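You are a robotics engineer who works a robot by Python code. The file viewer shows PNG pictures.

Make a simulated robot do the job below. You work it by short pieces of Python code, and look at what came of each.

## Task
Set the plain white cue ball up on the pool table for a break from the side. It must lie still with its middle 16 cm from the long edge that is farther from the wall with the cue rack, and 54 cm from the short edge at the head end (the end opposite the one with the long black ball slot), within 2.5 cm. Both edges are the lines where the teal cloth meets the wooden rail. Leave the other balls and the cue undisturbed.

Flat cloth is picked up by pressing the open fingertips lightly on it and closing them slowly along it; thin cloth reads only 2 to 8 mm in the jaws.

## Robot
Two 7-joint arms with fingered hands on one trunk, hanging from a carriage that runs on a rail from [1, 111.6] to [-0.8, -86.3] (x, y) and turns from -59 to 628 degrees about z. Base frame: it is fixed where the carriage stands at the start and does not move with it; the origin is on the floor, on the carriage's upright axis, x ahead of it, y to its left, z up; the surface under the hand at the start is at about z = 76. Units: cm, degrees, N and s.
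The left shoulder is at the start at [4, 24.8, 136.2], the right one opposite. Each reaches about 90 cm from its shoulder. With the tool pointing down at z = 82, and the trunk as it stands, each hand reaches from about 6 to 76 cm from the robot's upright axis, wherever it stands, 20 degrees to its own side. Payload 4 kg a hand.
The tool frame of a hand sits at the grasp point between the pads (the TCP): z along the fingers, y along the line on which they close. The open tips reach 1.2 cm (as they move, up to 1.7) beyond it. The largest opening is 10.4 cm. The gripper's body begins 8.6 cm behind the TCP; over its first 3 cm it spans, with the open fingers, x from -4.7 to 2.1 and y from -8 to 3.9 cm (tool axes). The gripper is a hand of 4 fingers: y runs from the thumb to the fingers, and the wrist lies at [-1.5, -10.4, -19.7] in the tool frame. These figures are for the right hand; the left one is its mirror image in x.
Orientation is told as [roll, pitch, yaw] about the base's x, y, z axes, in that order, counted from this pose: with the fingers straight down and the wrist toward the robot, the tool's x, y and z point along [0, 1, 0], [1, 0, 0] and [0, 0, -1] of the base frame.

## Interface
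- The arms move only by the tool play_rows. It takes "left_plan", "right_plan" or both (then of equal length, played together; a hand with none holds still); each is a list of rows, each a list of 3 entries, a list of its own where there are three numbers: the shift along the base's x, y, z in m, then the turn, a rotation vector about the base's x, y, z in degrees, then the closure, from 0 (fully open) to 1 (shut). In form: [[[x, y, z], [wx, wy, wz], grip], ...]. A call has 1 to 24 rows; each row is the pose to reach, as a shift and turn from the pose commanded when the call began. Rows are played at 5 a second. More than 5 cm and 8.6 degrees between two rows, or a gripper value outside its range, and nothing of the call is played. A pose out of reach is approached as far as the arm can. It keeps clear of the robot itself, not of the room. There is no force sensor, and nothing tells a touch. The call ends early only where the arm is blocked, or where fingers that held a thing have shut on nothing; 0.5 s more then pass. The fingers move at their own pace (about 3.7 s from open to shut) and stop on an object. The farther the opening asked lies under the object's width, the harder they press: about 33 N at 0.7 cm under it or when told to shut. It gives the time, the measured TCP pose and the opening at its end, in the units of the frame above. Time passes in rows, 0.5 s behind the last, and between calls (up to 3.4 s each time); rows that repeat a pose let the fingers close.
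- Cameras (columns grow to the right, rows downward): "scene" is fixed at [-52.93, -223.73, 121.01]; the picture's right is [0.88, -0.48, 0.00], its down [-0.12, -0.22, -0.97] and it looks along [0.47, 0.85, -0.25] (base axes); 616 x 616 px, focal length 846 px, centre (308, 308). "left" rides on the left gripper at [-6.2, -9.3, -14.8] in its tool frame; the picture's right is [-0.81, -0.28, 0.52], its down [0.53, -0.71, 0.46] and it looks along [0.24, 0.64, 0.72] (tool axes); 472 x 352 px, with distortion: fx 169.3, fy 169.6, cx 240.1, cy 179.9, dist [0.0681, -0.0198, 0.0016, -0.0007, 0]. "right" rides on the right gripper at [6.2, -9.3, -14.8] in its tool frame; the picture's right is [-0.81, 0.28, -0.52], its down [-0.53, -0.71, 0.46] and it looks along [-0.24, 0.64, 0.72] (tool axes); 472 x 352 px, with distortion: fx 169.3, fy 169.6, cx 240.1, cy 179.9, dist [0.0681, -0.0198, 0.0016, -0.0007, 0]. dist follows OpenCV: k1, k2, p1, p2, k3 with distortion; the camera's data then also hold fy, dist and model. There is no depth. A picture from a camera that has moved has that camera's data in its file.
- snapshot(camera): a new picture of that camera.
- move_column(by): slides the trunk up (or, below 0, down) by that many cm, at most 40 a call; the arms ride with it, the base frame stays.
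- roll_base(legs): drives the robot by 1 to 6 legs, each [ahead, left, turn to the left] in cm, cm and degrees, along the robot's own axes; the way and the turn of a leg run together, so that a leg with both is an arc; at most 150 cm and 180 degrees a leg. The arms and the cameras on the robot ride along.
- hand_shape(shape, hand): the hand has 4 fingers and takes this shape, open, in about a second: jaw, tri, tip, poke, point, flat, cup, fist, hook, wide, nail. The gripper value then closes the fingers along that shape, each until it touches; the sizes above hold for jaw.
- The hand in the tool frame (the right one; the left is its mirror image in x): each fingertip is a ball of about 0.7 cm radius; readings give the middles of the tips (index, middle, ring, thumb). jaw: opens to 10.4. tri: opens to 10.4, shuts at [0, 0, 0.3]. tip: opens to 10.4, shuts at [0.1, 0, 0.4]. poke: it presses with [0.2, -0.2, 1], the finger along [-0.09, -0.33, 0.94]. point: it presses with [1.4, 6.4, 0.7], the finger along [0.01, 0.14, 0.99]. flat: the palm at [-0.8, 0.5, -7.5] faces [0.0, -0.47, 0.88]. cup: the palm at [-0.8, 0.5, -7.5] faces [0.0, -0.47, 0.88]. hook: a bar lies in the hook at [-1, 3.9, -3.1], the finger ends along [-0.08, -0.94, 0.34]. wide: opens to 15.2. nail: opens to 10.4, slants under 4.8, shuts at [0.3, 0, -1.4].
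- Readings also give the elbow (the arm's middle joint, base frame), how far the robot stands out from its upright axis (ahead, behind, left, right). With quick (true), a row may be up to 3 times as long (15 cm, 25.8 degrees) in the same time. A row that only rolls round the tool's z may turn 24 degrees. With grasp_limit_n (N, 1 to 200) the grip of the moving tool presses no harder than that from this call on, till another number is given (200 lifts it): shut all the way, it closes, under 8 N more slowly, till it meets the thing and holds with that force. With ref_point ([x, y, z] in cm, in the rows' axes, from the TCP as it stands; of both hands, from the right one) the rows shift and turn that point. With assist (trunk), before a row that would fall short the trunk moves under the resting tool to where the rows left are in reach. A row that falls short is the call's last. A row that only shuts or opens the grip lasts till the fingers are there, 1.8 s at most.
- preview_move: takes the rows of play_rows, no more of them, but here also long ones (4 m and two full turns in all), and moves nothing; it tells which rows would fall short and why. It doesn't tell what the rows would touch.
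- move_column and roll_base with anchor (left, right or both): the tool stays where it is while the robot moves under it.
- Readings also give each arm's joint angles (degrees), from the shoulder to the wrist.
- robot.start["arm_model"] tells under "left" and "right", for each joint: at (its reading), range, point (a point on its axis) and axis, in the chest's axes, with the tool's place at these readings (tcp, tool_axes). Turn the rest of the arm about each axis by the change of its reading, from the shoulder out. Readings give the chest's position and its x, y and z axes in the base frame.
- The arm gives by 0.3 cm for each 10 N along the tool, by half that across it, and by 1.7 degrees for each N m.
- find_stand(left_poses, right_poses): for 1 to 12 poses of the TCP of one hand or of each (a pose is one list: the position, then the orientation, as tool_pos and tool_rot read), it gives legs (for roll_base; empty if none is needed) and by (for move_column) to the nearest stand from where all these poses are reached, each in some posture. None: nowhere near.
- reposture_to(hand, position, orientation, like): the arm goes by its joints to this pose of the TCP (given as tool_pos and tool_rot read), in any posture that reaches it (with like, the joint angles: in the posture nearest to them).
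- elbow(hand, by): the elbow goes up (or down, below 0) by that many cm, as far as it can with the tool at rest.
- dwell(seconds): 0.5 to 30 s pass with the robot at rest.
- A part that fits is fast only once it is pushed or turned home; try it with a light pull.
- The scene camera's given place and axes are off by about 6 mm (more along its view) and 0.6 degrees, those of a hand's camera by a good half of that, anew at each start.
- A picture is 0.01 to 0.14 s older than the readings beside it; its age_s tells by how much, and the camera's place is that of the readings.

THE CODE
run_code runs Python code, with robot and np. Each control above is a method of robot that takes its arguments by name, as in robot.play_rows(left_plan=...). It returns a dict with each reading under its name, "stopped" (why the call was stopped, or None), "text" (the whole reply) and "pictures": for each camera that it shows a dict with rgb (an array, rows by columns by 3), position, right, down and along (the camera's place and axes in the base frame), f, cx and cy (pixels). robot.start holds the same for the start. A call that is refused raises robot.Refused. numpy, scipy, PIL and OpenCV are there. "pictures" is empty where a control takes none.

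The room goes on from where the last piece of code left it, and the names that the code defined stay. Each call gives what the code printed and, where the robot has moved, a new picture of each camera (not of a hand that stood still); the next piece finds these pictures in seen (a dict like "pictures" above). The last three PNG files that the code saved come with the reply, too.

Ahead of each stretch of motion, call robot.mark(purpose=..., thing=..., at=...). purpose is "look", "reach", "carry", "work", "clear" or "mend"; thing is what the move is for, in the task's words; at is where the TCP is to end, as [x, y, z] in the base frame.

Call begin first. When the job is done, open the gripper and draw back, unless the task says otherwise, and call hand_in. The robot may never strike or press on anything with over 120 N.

Request:
begin()

```text
The code runs in /workdir/runs/start0.
clock: 0.0
left_tool_pos: [38.36, -6.78, 103.32]
left_tool_rot: [0.0, -0.1, -0.1]
left_finger_gap: 10.38
left_shape: jaw
left_fingertips: [[-0.59, 5.8, 0.39], [1.15, 5.88, 0.35], [2.79, 6.06, -0.01], [0.0, -5.94, 0.24]]
left_joint angles: [22.4, 3.8, -61.5, 117.1, -11.5, -106.4, 57.7]
left_elbow: [17.64, 24.3, 106.5]
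right_tool_pos: [30.08, -42.89, 105.7]
right_tool_rot: [0.0, -0.1, 0.1]
right_finger_gap: 10.36
right_shape: jaw
right_fingertips: [[0.6, 5.82, 0.33], [-1.06, 5.95, 0.41], [-2.77, 5.9, 0.03], [-0.02, -5.94, 0.23]]
right_joint angles: [-41.9, 24.8, 45.1, 143.5, 50.8, -76.2, -2.7]
right_elbow: [-13.53, -40.41, 113.65]
trunk travel left (down, up): [-64.4, 11.9]
robot x, y, heading: [0.07, 0.43, -0.1]
stands out: [45.9, 21.0, 32.2, 49.9]
chest position: [0.03, 0.01, 136.22]
chest axes: [[1.0, 0.0, 0.0], [0.0, 1.0, 0.0], [0.0, 0.0, 1.0]]
at 0 s; pictures: scene, right, left
```

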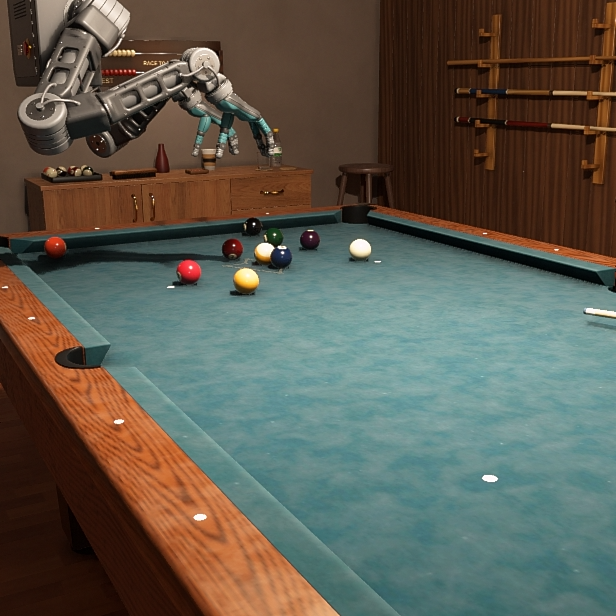

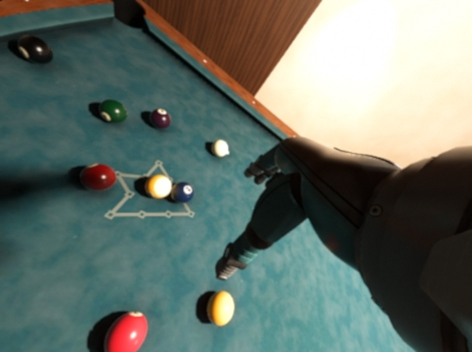

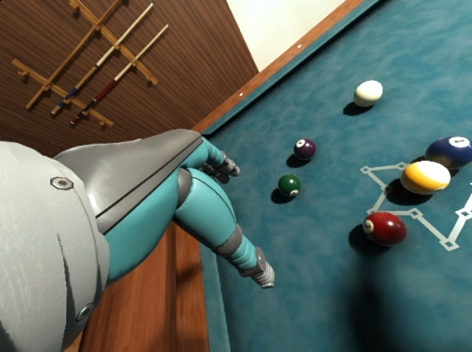

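```python
import cv2, numpy as np
from PIL import Image
print(robot.start.keys())
P=robot.start['pictures']
for k,v in P.items():
    print(k,{a:b for a,b in v.items() if a!='rgb'})
print(robot.start['arm_model'])
def up(img,name,s=2,box=None):
    im=Image.fromarray(np.asarray(img).astype(np.uint8))
    if box: im=im.crop(box)
    im=im.resize((int(im.width*s),int(im.height*s)),Image.BICUBIC); im.save(name)
up(P['scene']['rgb'],'s0.png',2)
up(P['right']['rgb'],'r0.png',3)
up(P['left']['rgb'],'l0.png',3)
```

```text
dict_keys(['stopped', 'text', 'clock', 'left_tool_pos', 'left_tool_rot', 'left_finger_gap', 'left_shape', 'left_fingertips', 'left_joint angles', 'left_elbow', 'right_tool_pos', 'right_tool_rot', 'right_finger_gap', 'right_shape', 'right_fingertips', 'right_joint angles', 'right_elbow', 'trunk travel left (down, up)', 'robot x, y, heading', 'stands out', 'chest position', 'chest axes', 'pictures', 'arm_model'])
scene {'position': array([ -52.93, -223.73,  121.01]), 'right': array([ 0.8755, -0.4832,  0.    ]), 'down': array([-0.1202, -0.2178, -0.9685]), 'along': array([ 0.468 ,  0.848 , -0.2488]), 'f': 846.2, 'cx': 308.0, 'cy': 308.0, 'age_s': 0.066}
right {'position': array([ 20.63, -36.66, 120.56]), 'right': array([ 0.274 , -0.8101,  0.5183]), 'down': array([-0.7138, -0.5325, -0.455 ]), 'along': array([ 0.6446, -0.2453, -0.724 ]), 'f': 169.3, 'cx': 240.1, 'cy': 179.9, 'fy': 169.6, 'dist': array([ 0.0681, -0.0198,  0.0016, -0.0007,  0.    ]), 'model': 'radial', 'age_s': 0.02}
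left {'position': array([ 28.98, -13.02, 118.15]), 'right': array([-0.2745, -0.8113, -0.5162]), 'down': array([-0.7138,  0.5316, -0.456 ]), 'along': array([ 0.6444,  0.2433, -0.725 ]), 'f': 169.3, 'cx': 240.1, 'cy': 179.9, 'fy': 169.6, 'dist': array([ 0.0681, -0.0198,  0.0016, -0.0007,  0.    ]), 'model': 'radial', 'age_s': 0.031}
{'left': {'at': [22.37, 3.83, -61.53, 117.06, -11.5, -106.35, 57.74], 'range': [[-66.0, 170.0], [-23.0, 147.0], [-147.0, 147.0], [2.0, 144.0], [-164.0, 164.0], [-115.0, 115.0], [-172.0, 172.0]], 'point': [[4.0, 17.65, 0.0], [4.0, 24.83, 0.0], [7.7, 25.48, -8.98], [17.75, 24.3, -29.55], [22.13, 14.12, -25.9], [27.86, -5.27, -13.16], [31.17, -5.27, -17.55]], 'axis': [[0.0, -1.0, 0.0], [0.9248, 0.0, 0.3806], [-0.3797, -0.0668, 0.9227], [-0.8008, -0.4756, -0.364], [-0.2397, 0.8115, -0.5329], [-0.6754, -0.5337, -0.509], [-0.6018, -0.0002, 0.7987]], 'slides': [False, False, False, False, False, False, False], 'tcp': [38.3, -6.77, -32.89], 'tool_axes': [[-0.0001, 1.0, 0.0001], [1.0, 0.0001, -0.0001], [-0.0001, 0.0001, -1.0]]}, 'right': {'at': [-41.94, 24.8, 45.15, 143.48, 50.79, -76.23, -2.71], 'range': [[-66.0, 170.0], [-23.0, 147.0], [-147.0, 147.0], [2.0, 144.0], [-164.0, 164.0], [-115.0, 115.0], [-172.0, 172.0]], 'point': [[4.0, -17.65, 0.0], [4.0, -24.83, 0.0], [-1.91, -28.91, -6.57], [-13.46, -40.42, -22.68], [-2.46, -43.29, -20.1], [19.49, -44.39, -10.69], [22.8, -44.39, -15.08]], 'axis': [[0.0, -1.0, 0.0], [-0.7438, 0.0, 0.6684], [-0.6067, -0.4195, -0.6752], [-0.3296, -0.6402, 0.6939], [0.9181, -0.0459, 0.3937], [-0.0377, -0.9989, -0.0284], [0.6018, 0.0, -0.7987]], 'slides': [False, False, False, False, False, False, False], 'tcp': [29.93, -42.89, -30.42], 'tool_axes': [[-0.0001, 1.0, 0.0], [1.0, 0.0001, 0.0], [0.0, 0.0, -1.0]]}}
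at 0 s; pictures: s0.png, r0.png, l0.png
```

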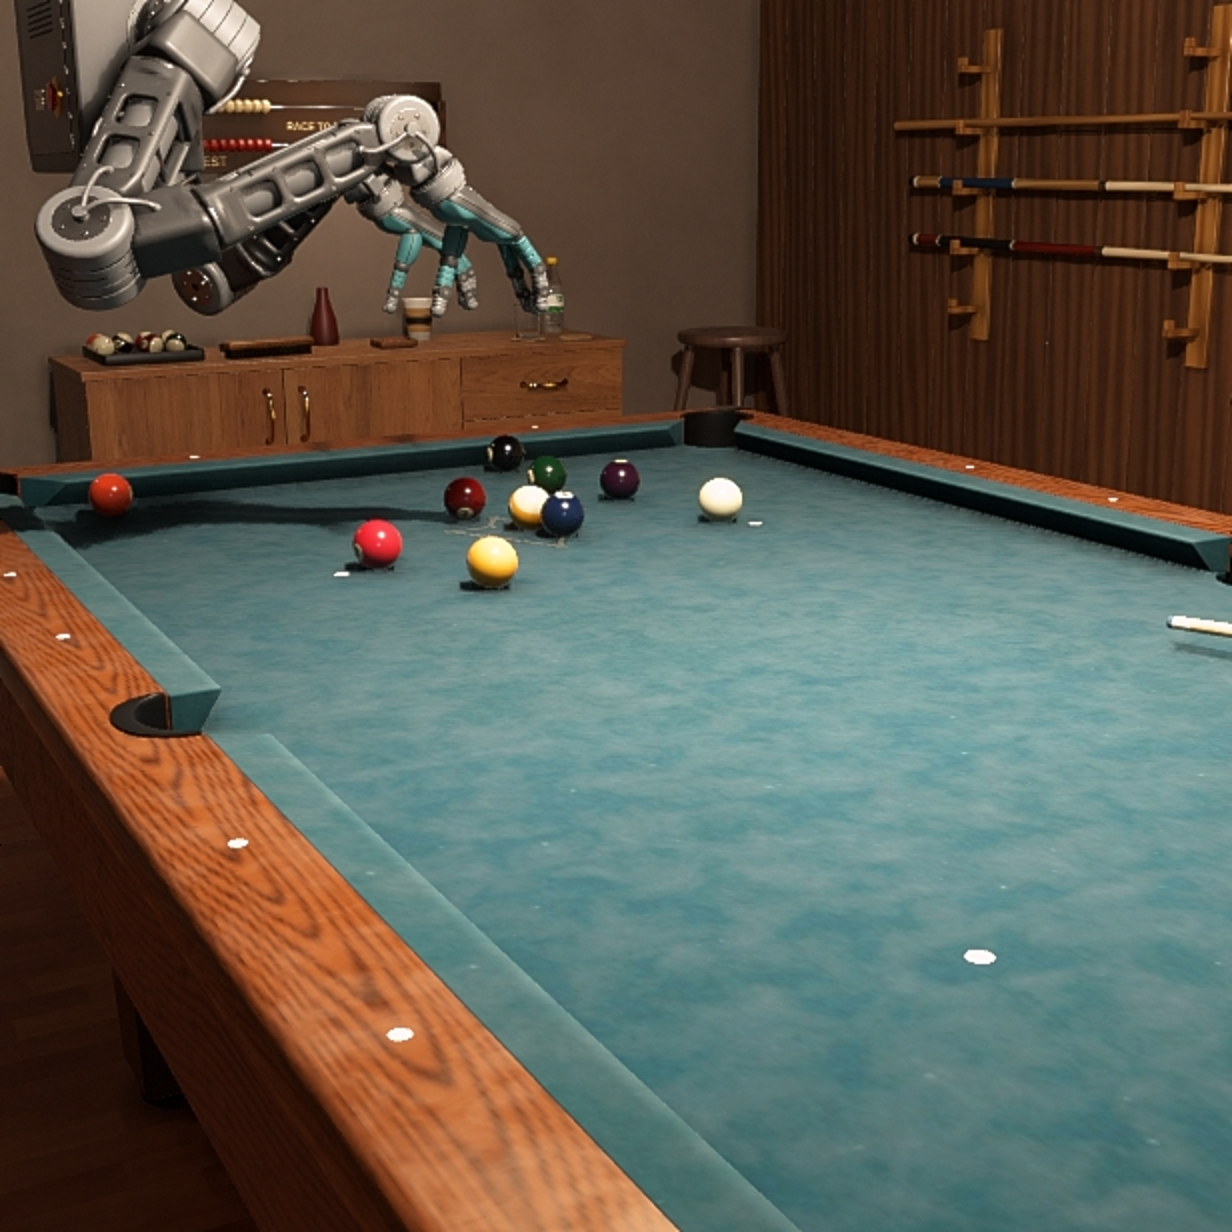

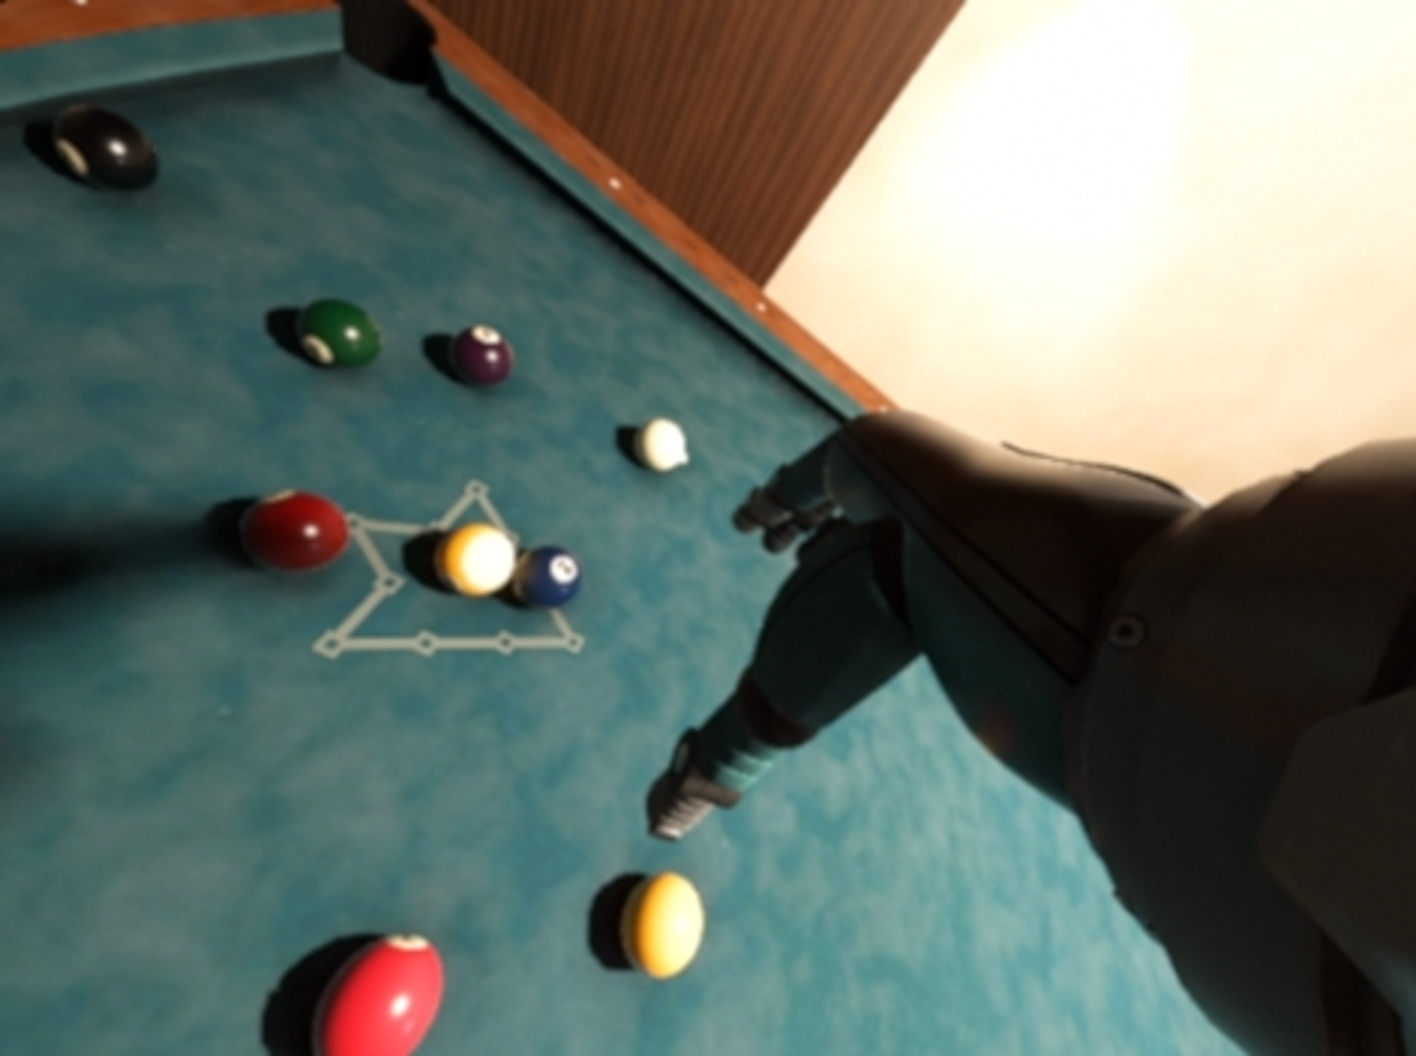

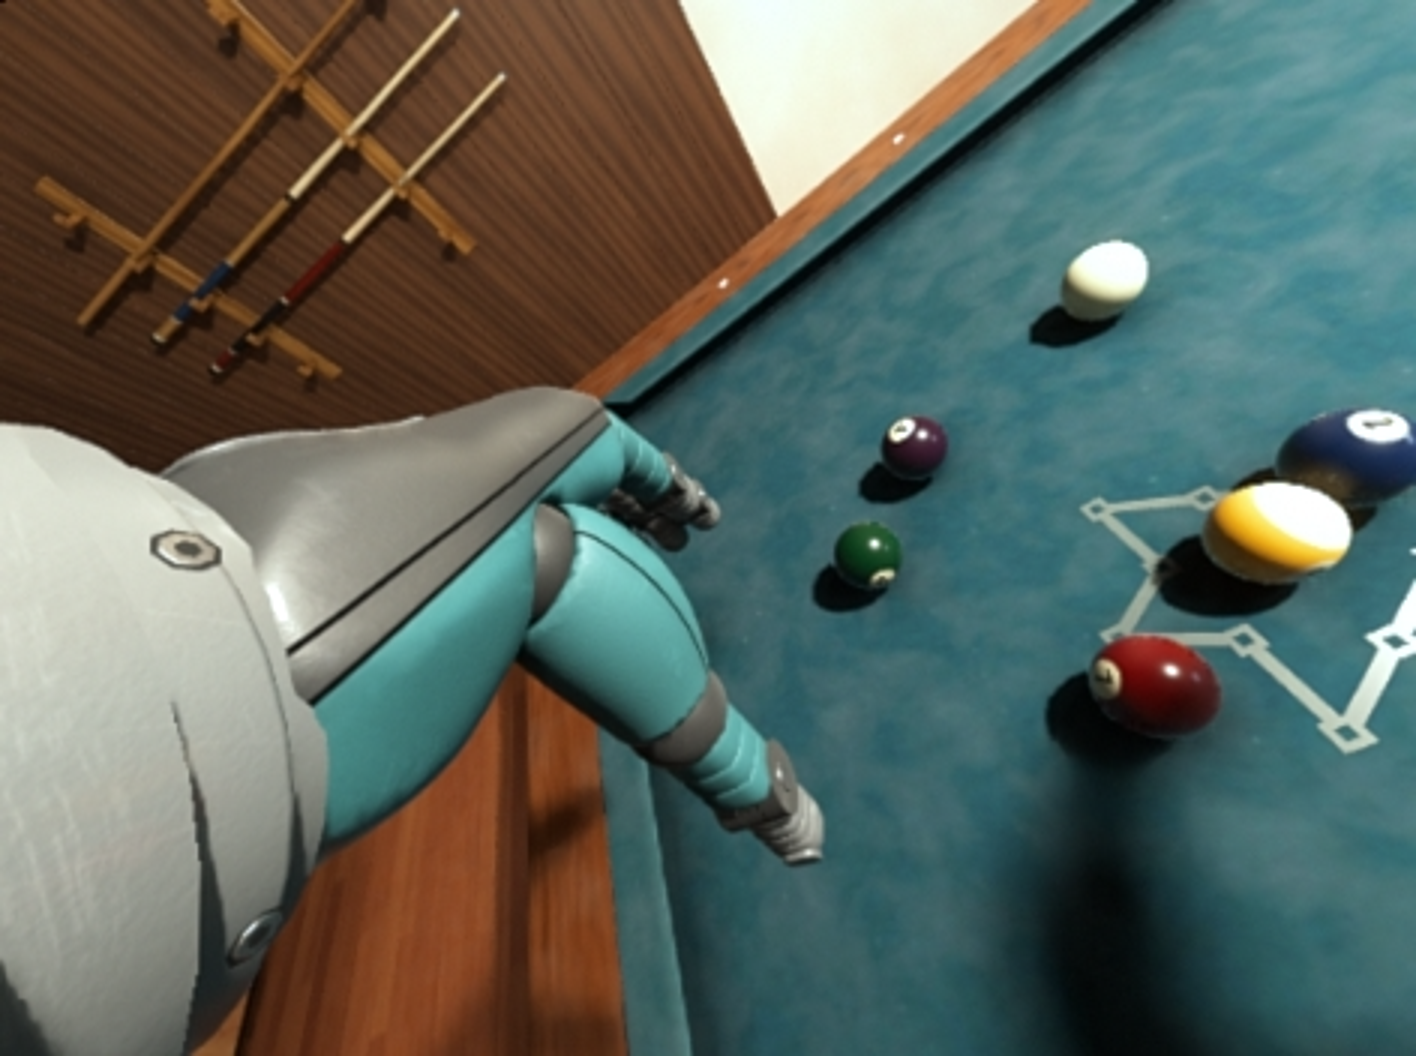

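```python
def ray(c,u,v):
    if 'dist' in c:
        K=np.array([[c['f'],0,c['cx']],[0,c['fy'],c['cy']],[0,0,1]])
        p=cv2.undistortPointsIter(np.array([[[u,v]]],float),K,np.array(c['dist'],float),None,None,(3,100,1e-9))[0,0]
    else: p=np.array([(u-c['cx'])/c['f'],(v-c['cy'])/c['f']])
    d=np.array(c['along'])+p[0]*np.array(c['right'])+p[1]*np.array(c['down'])
    return d/np.linalg.norm(d)
def bp(c,u,v,z):
    d=ray(c,u,v);o=np.array(c['position']);return o+d*(z-o[2])/d[2]
def proj(c,X):
    d=np.array(X,float)-c['position'];x=d@c['right'];y=d@c['down'];z=d@c['along']
    x/=z;y/=z
    if 'dist' in c:
        k1,k2,p1,p2,k3=c['dist'];r2=x*x+y*y;k=1+k1*r2+k2*r2*r2
        x,y=x*k+2*p1*x*y+p2*(r2+2*x*x),y*k+p1*(r2+2*y*y)+2*p2*x*y
        return np.array([c['cx']+c['f']*x,c['cy']+c['fy']*y])
    return np.array([c['cx']+c['f']*x,c['cy']+c['f']*y])
def tri(obs):
    A=np.zeros((3,3));b=np.zeros(3)
    for c,u,v in obs:
        d=ray(c,u,v);M=np.eye(3)-np.outer(d,d);A+=M;b+=M@c['position']
    X=np.linalg.solve(A,b)
    return X,[np.round(proj(c,X)-[u,v],1) for c,u,v in obs]
S,R0,L0=P['scene'],P['right'],P['left']
np.set_printoptions(precision=2,suppress=True)
print('white',tri([(S,720/2,498/2),(R0,660/3,444/3),(L0,1105/3,280/3)]))
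print('purple',tri([(S,619/2,479/2),(R0,483/3,354/3),(L0,914/3,448/3)]))
print('green',tri([(S,546/2,475/2),(R0,340/3,333/3),(L0,867/3,556/3)]))
print('maroon',tri([(S,465/2,497/2),(R0,295/3,530/3),(L0,1155/3,686/3)]))
for n,(u,v) in dict(white=(720,498),purple=(619,479),yellow=(492,561),red=(377,543),orange=(110,494),black=(505,453),blue=(562,513)).items(): print(n,bp(S,u/2,v/2,78.86))
for z in (79,80,81):
    print(z,[bp(S,u/2,v/2,z) for u,v in [(400,1034),(238,843),(63,636),(10,574),(194,457),(535,427),(970,467),(1113,499)]])
print('spots',[bp(S,u/2,v/2,76) for u,v in [(980,957),(342,574),(755,523)]])
print('cuetip',bp(S,1170/2,622/2,78))
print(tri([(S,970/2,467/2),(R0,761/3,307/3),(L0,898/3,138/3)]))
print(tri([(R0,615/3,183/3),(L0,723/3,284/3)]))
```

```text
white (array([ 63.68, -39.57,  80.5 ]), [array([-1.8,  1.9]), array([ 0.6, -0.5]), array([-0.3, -1.8])])
purple (array([ 59.43, -20.51,  80.61]), [array([-0.9,  1.4]), array([-1. , -0.8]), array([ 0.4, -2.1])])
green (array([ 52.3 , -12.3 ,  80.59]), [array([-0.6,  1.2]), array([-2. , -1.5]), array([ 0.8, -1.9])])
maroon (array([ 35.84, -21.56,  80.56]), [array([-0.3,  0.6]), array([-2.6, -0.1]), array([ 0.4, -2.7])])
white [ 70.35 -29.92  78.86]
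purple [65.62 -9.82 78.86]
yellow [ 26.15 -51.02  78.86]
red [ 18.24 -35.27  78.86]
orange [-2.32 13.69 78.86]
black [61.48 20.37 78.86]
blue [ 46.39 -29.1   78.86]
79 [array([ -24.82, -150.05,   79.  ]), array([ -24.49, -120.93,   79.  ]), array([-23.79, -61.77,  79.  ]), array([-23.49, -31.88,  79.  ]), array([16.55, 39.53, 79.  ]), array([78.36, 43.74, 79.  ]), array([117.06, -26.93,  79.  ]), array([116.5 , -57.13,  79.  ])]
80 [array([ -25.49, -151.81,   80.  ]), array([ -25.17, -123.38,   80.  ]), array([-24.49, -65.63,  80.  ]), array([-24.19, -36.45,  80.  ]), array([14.89, 33.27, 80.  ]), array([75.23, 37.38, 80.  ]), array([113.01, -31.61,  80.  ]), array([112.47, -61.09,  80.  ])]
81 [array([ -26.16, -153.56,   81.  ]), array([ -25.85, -125.82,   81.  ]), array([-25.18, -69.48,  81.  ]), array([-24.9 , -41.02,  81.  ]), array([13.24, 27.  , 81.  ]), array([72.11, 31.01, 81.  ]), array([108.96, -36.29,  81.  ]), array([108.44, -65.06,  81.  ])]
spots [array([  11.16, -152.74,   76.  ]), array([ 13.  , -37.17,  76.  ]), array([ 72.84, -34.95,  76.  ])]
cuetip [  75.67 -106.23   78.  ]
(array([103.02, -42.51,  81.44]), [array([-1.8,  3.3]), array([ 1. , -0.9]), array([-0.5, -1.3])])
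(array([103.89, -14.88,  80.5 ]), [array([-0.,  0.]), array([-0.1, -0.1])])
at 0 s; pictures: none, as the robot has not moved
```

```python
from PIL import ImageDraw
def zoom(c,box,name,s=6,step=10,pts=None):
    im=Image.fromarray(np.asarray(c['rgb']).astype(np.uint8)).crop(box)
    im=im.resize((im.width*s,im.height*s),Image.BICUBIC)
    d=ImageDraw.Draw(im)
    for u in range((box[0]//step+1)*step,box[2],step):
        x=(u-box[0]+.5)*s; d.line([x,0,x,8],fill='yellow'); d.text((x+2,8),str(u),fill='yellow')
    for v in range((box[1]//step+1)*step,box[3],step):
        y=(v-box[1]+.5)*s; d.line([0,y,8,y],fill='yellow'); d.text((10,y-4),str(v),fill='yellow')
    if pts is not None:
        for u,v in pts:
            x=(u-box[0]+.5)*s;y=(v-box[1]+.5)*s; d.ellipse([x-1.5,y-1.5,x+1.5,y+1.5],fill='magenta')
    im.save(name)
zoom(S,(160,190,400,310),'a.png',6)
zoom(S,(0,190,200,390),'b.png',6)
zoom(S,(160,30,310,180),'c.png',8)
```

```text
at 0 s; pictures: a.png, b.png, c.png
```

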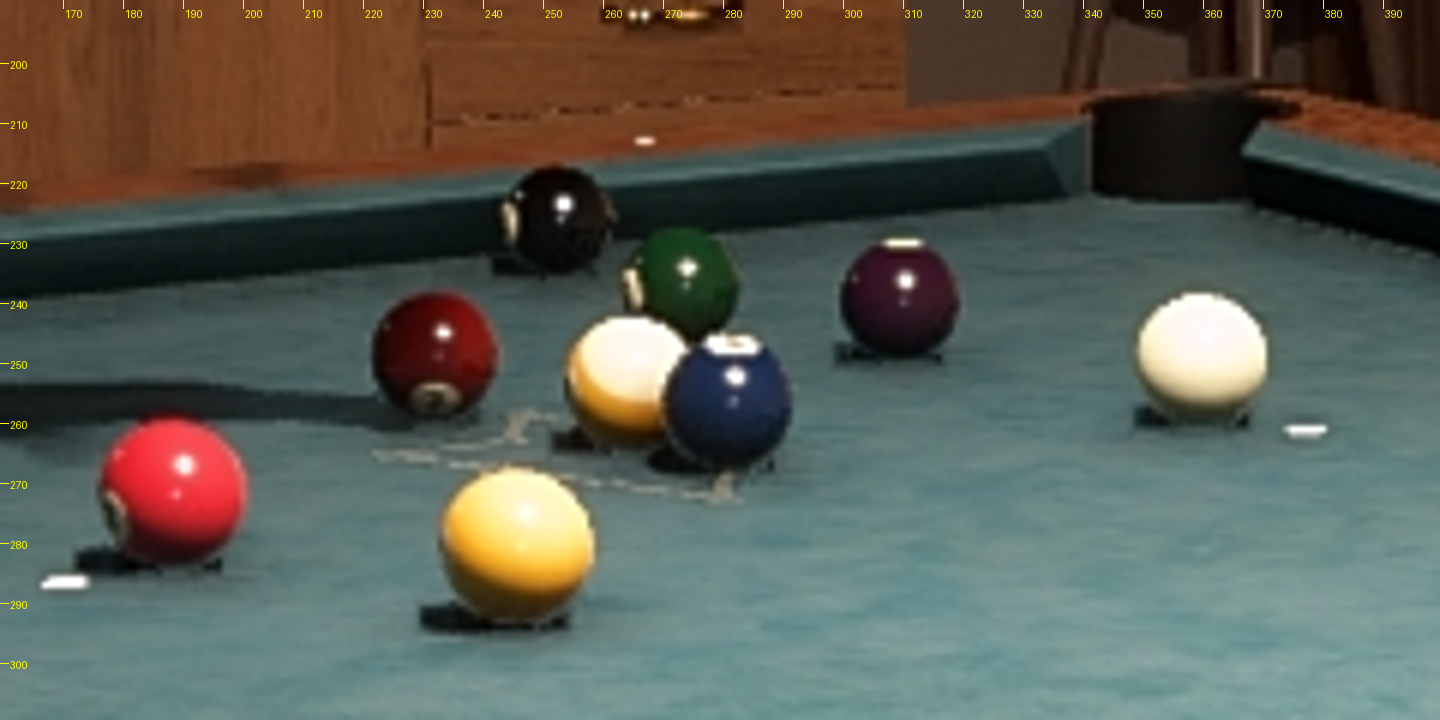

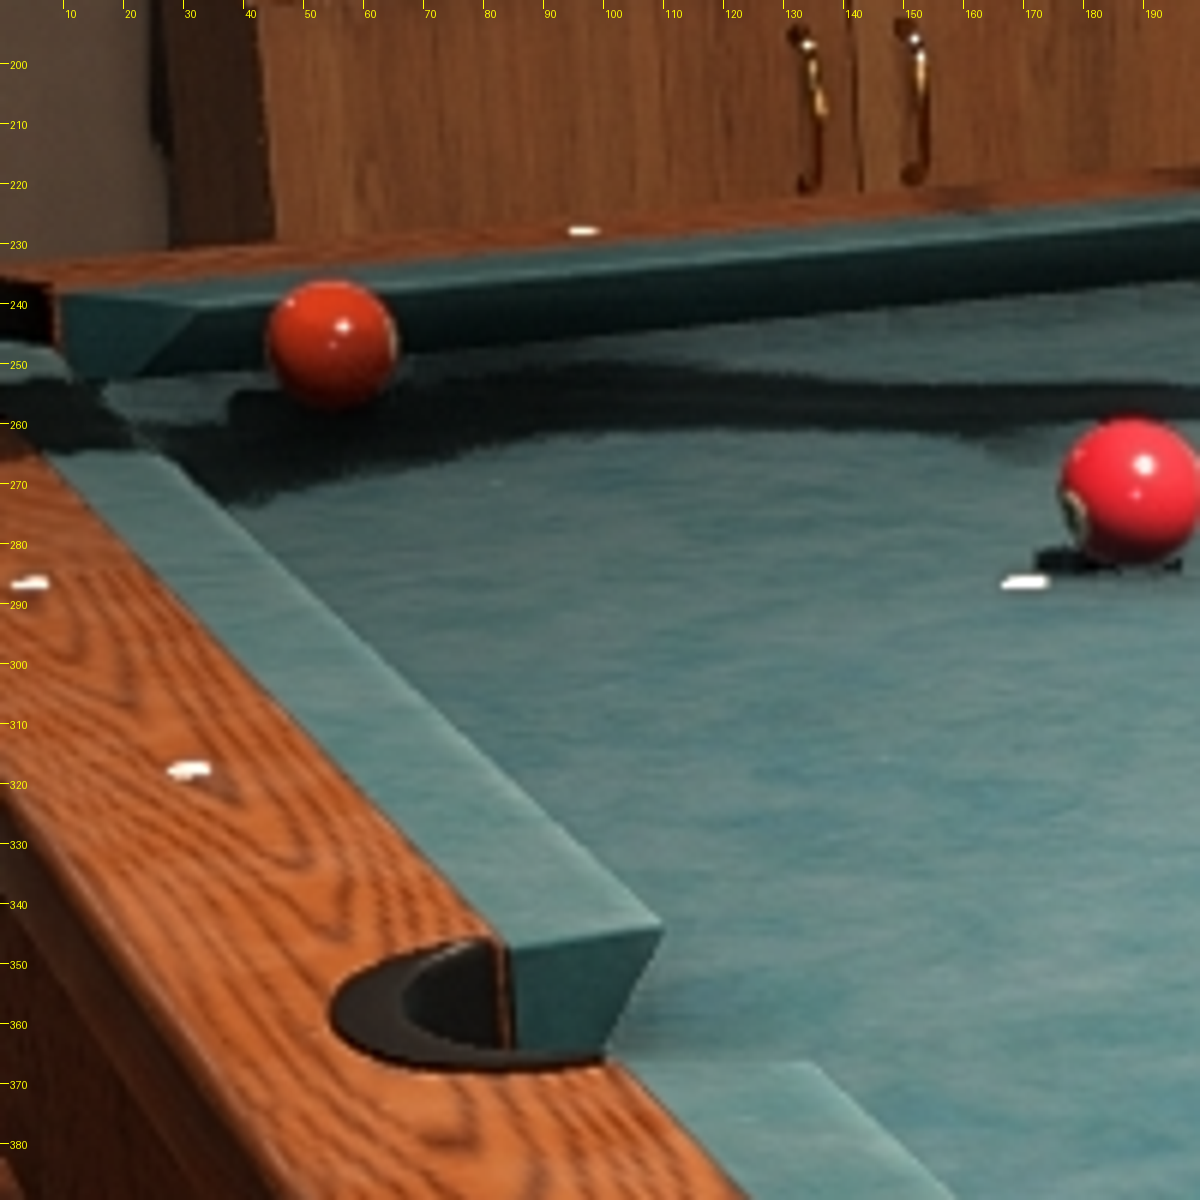

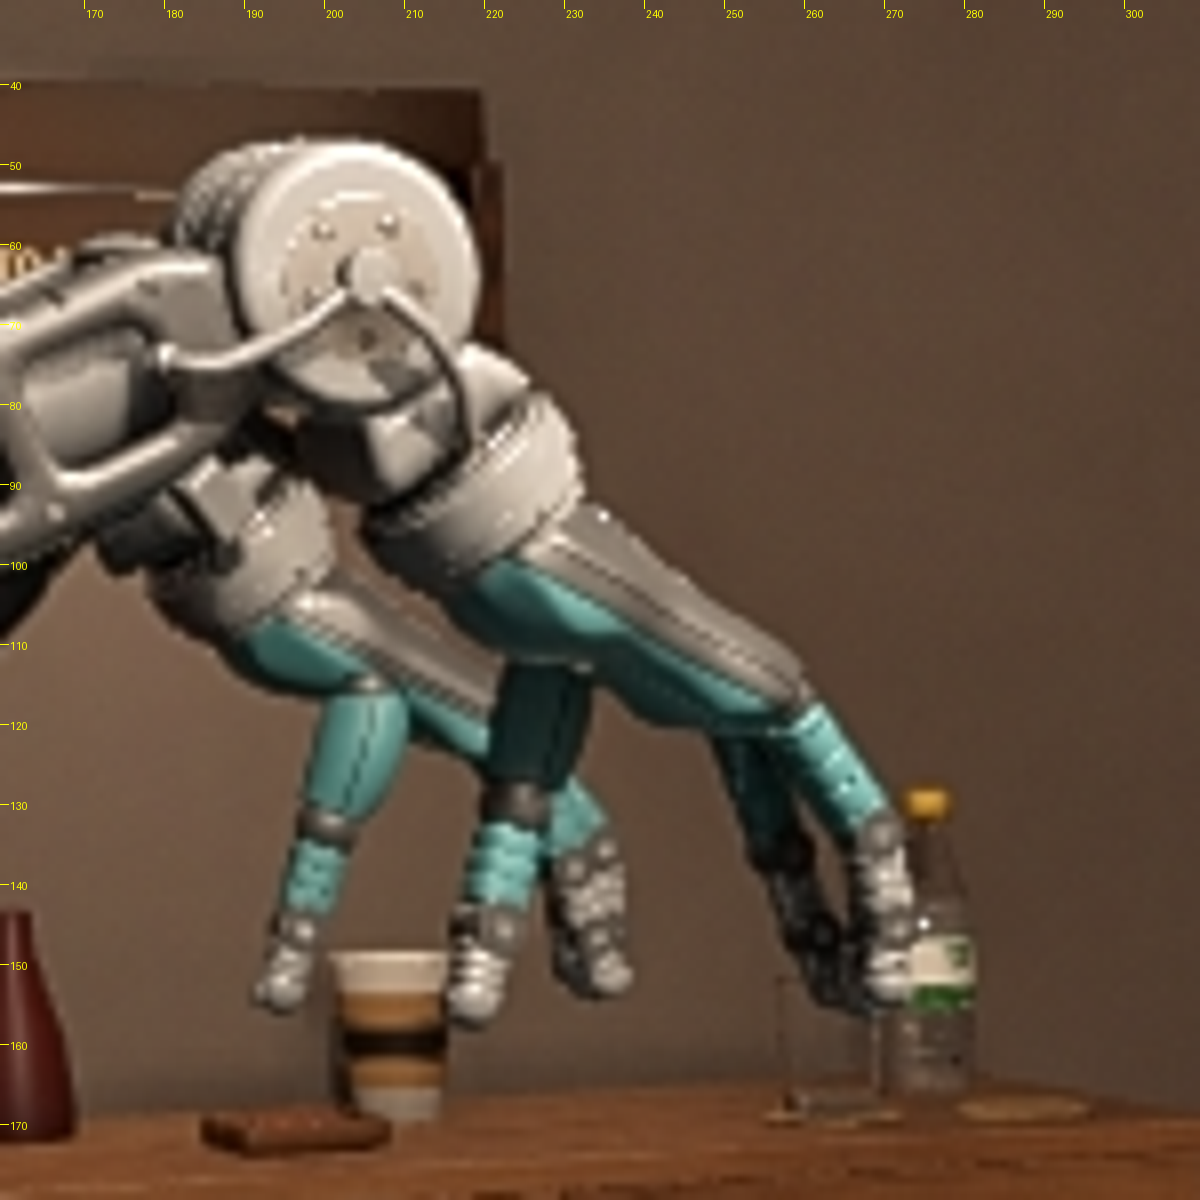

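```python
from scipy.spatial.transform import Rotation as Ro
B0=np.array([[0,1,0],[1,0,0],[0,0,-1.]]).T
def toolR(rot): return Ro.from_euler('xyz',rot,degrees=True).as_matrix()@B0
def tips(r,h): return np.array(r[h+'_tool_pos'])+np.array(r[h+'_fingertips'])@toolR(r[h+'_tool_rot']).T
st=robot.start
print([proj(S,t) for t in tips(st,'right')],[proj(S,t) for t in tips(st,'left')])
print([proj(R0,t) for t in tips(st,'right')],[proj(L0,t) for t in tips(st,'left')])
zoom(R0,(0,0,310,230),'a.png',5,pts=[proj(R0,t) for t in tips(st,'right')])
zoom(R0,(70,150,310,352),'b.png',6,pts=[proj(R0,t) for t in tips(st,'right')])
zoom(L0,(190,20,472,300),'c.png',5,pts=[proj(L0,t) for t in tips(st,'left')])
```

```text
[array([265.94, 159.16]), array([269.59, 159.98]), array([272.66, 158.84]), array([220.9 , 160.96])] [array([237.16, 158.3 ]), array([234.85, 157.72]), array([233.01, 155.99]), array([196.44, 159.29])]
[array([246.72, 172.27]), array([256.53, 178.6 ]), array([268.1 , 184.34]), array([219.05, 270.37])] [array([233.3 , 173.01]), array([222.53, 179.5 ]), array([211.08, 183.8 ]), array([260.88, 271.27])]
at 0 s; pictures: a.png, b.png, c.png
```

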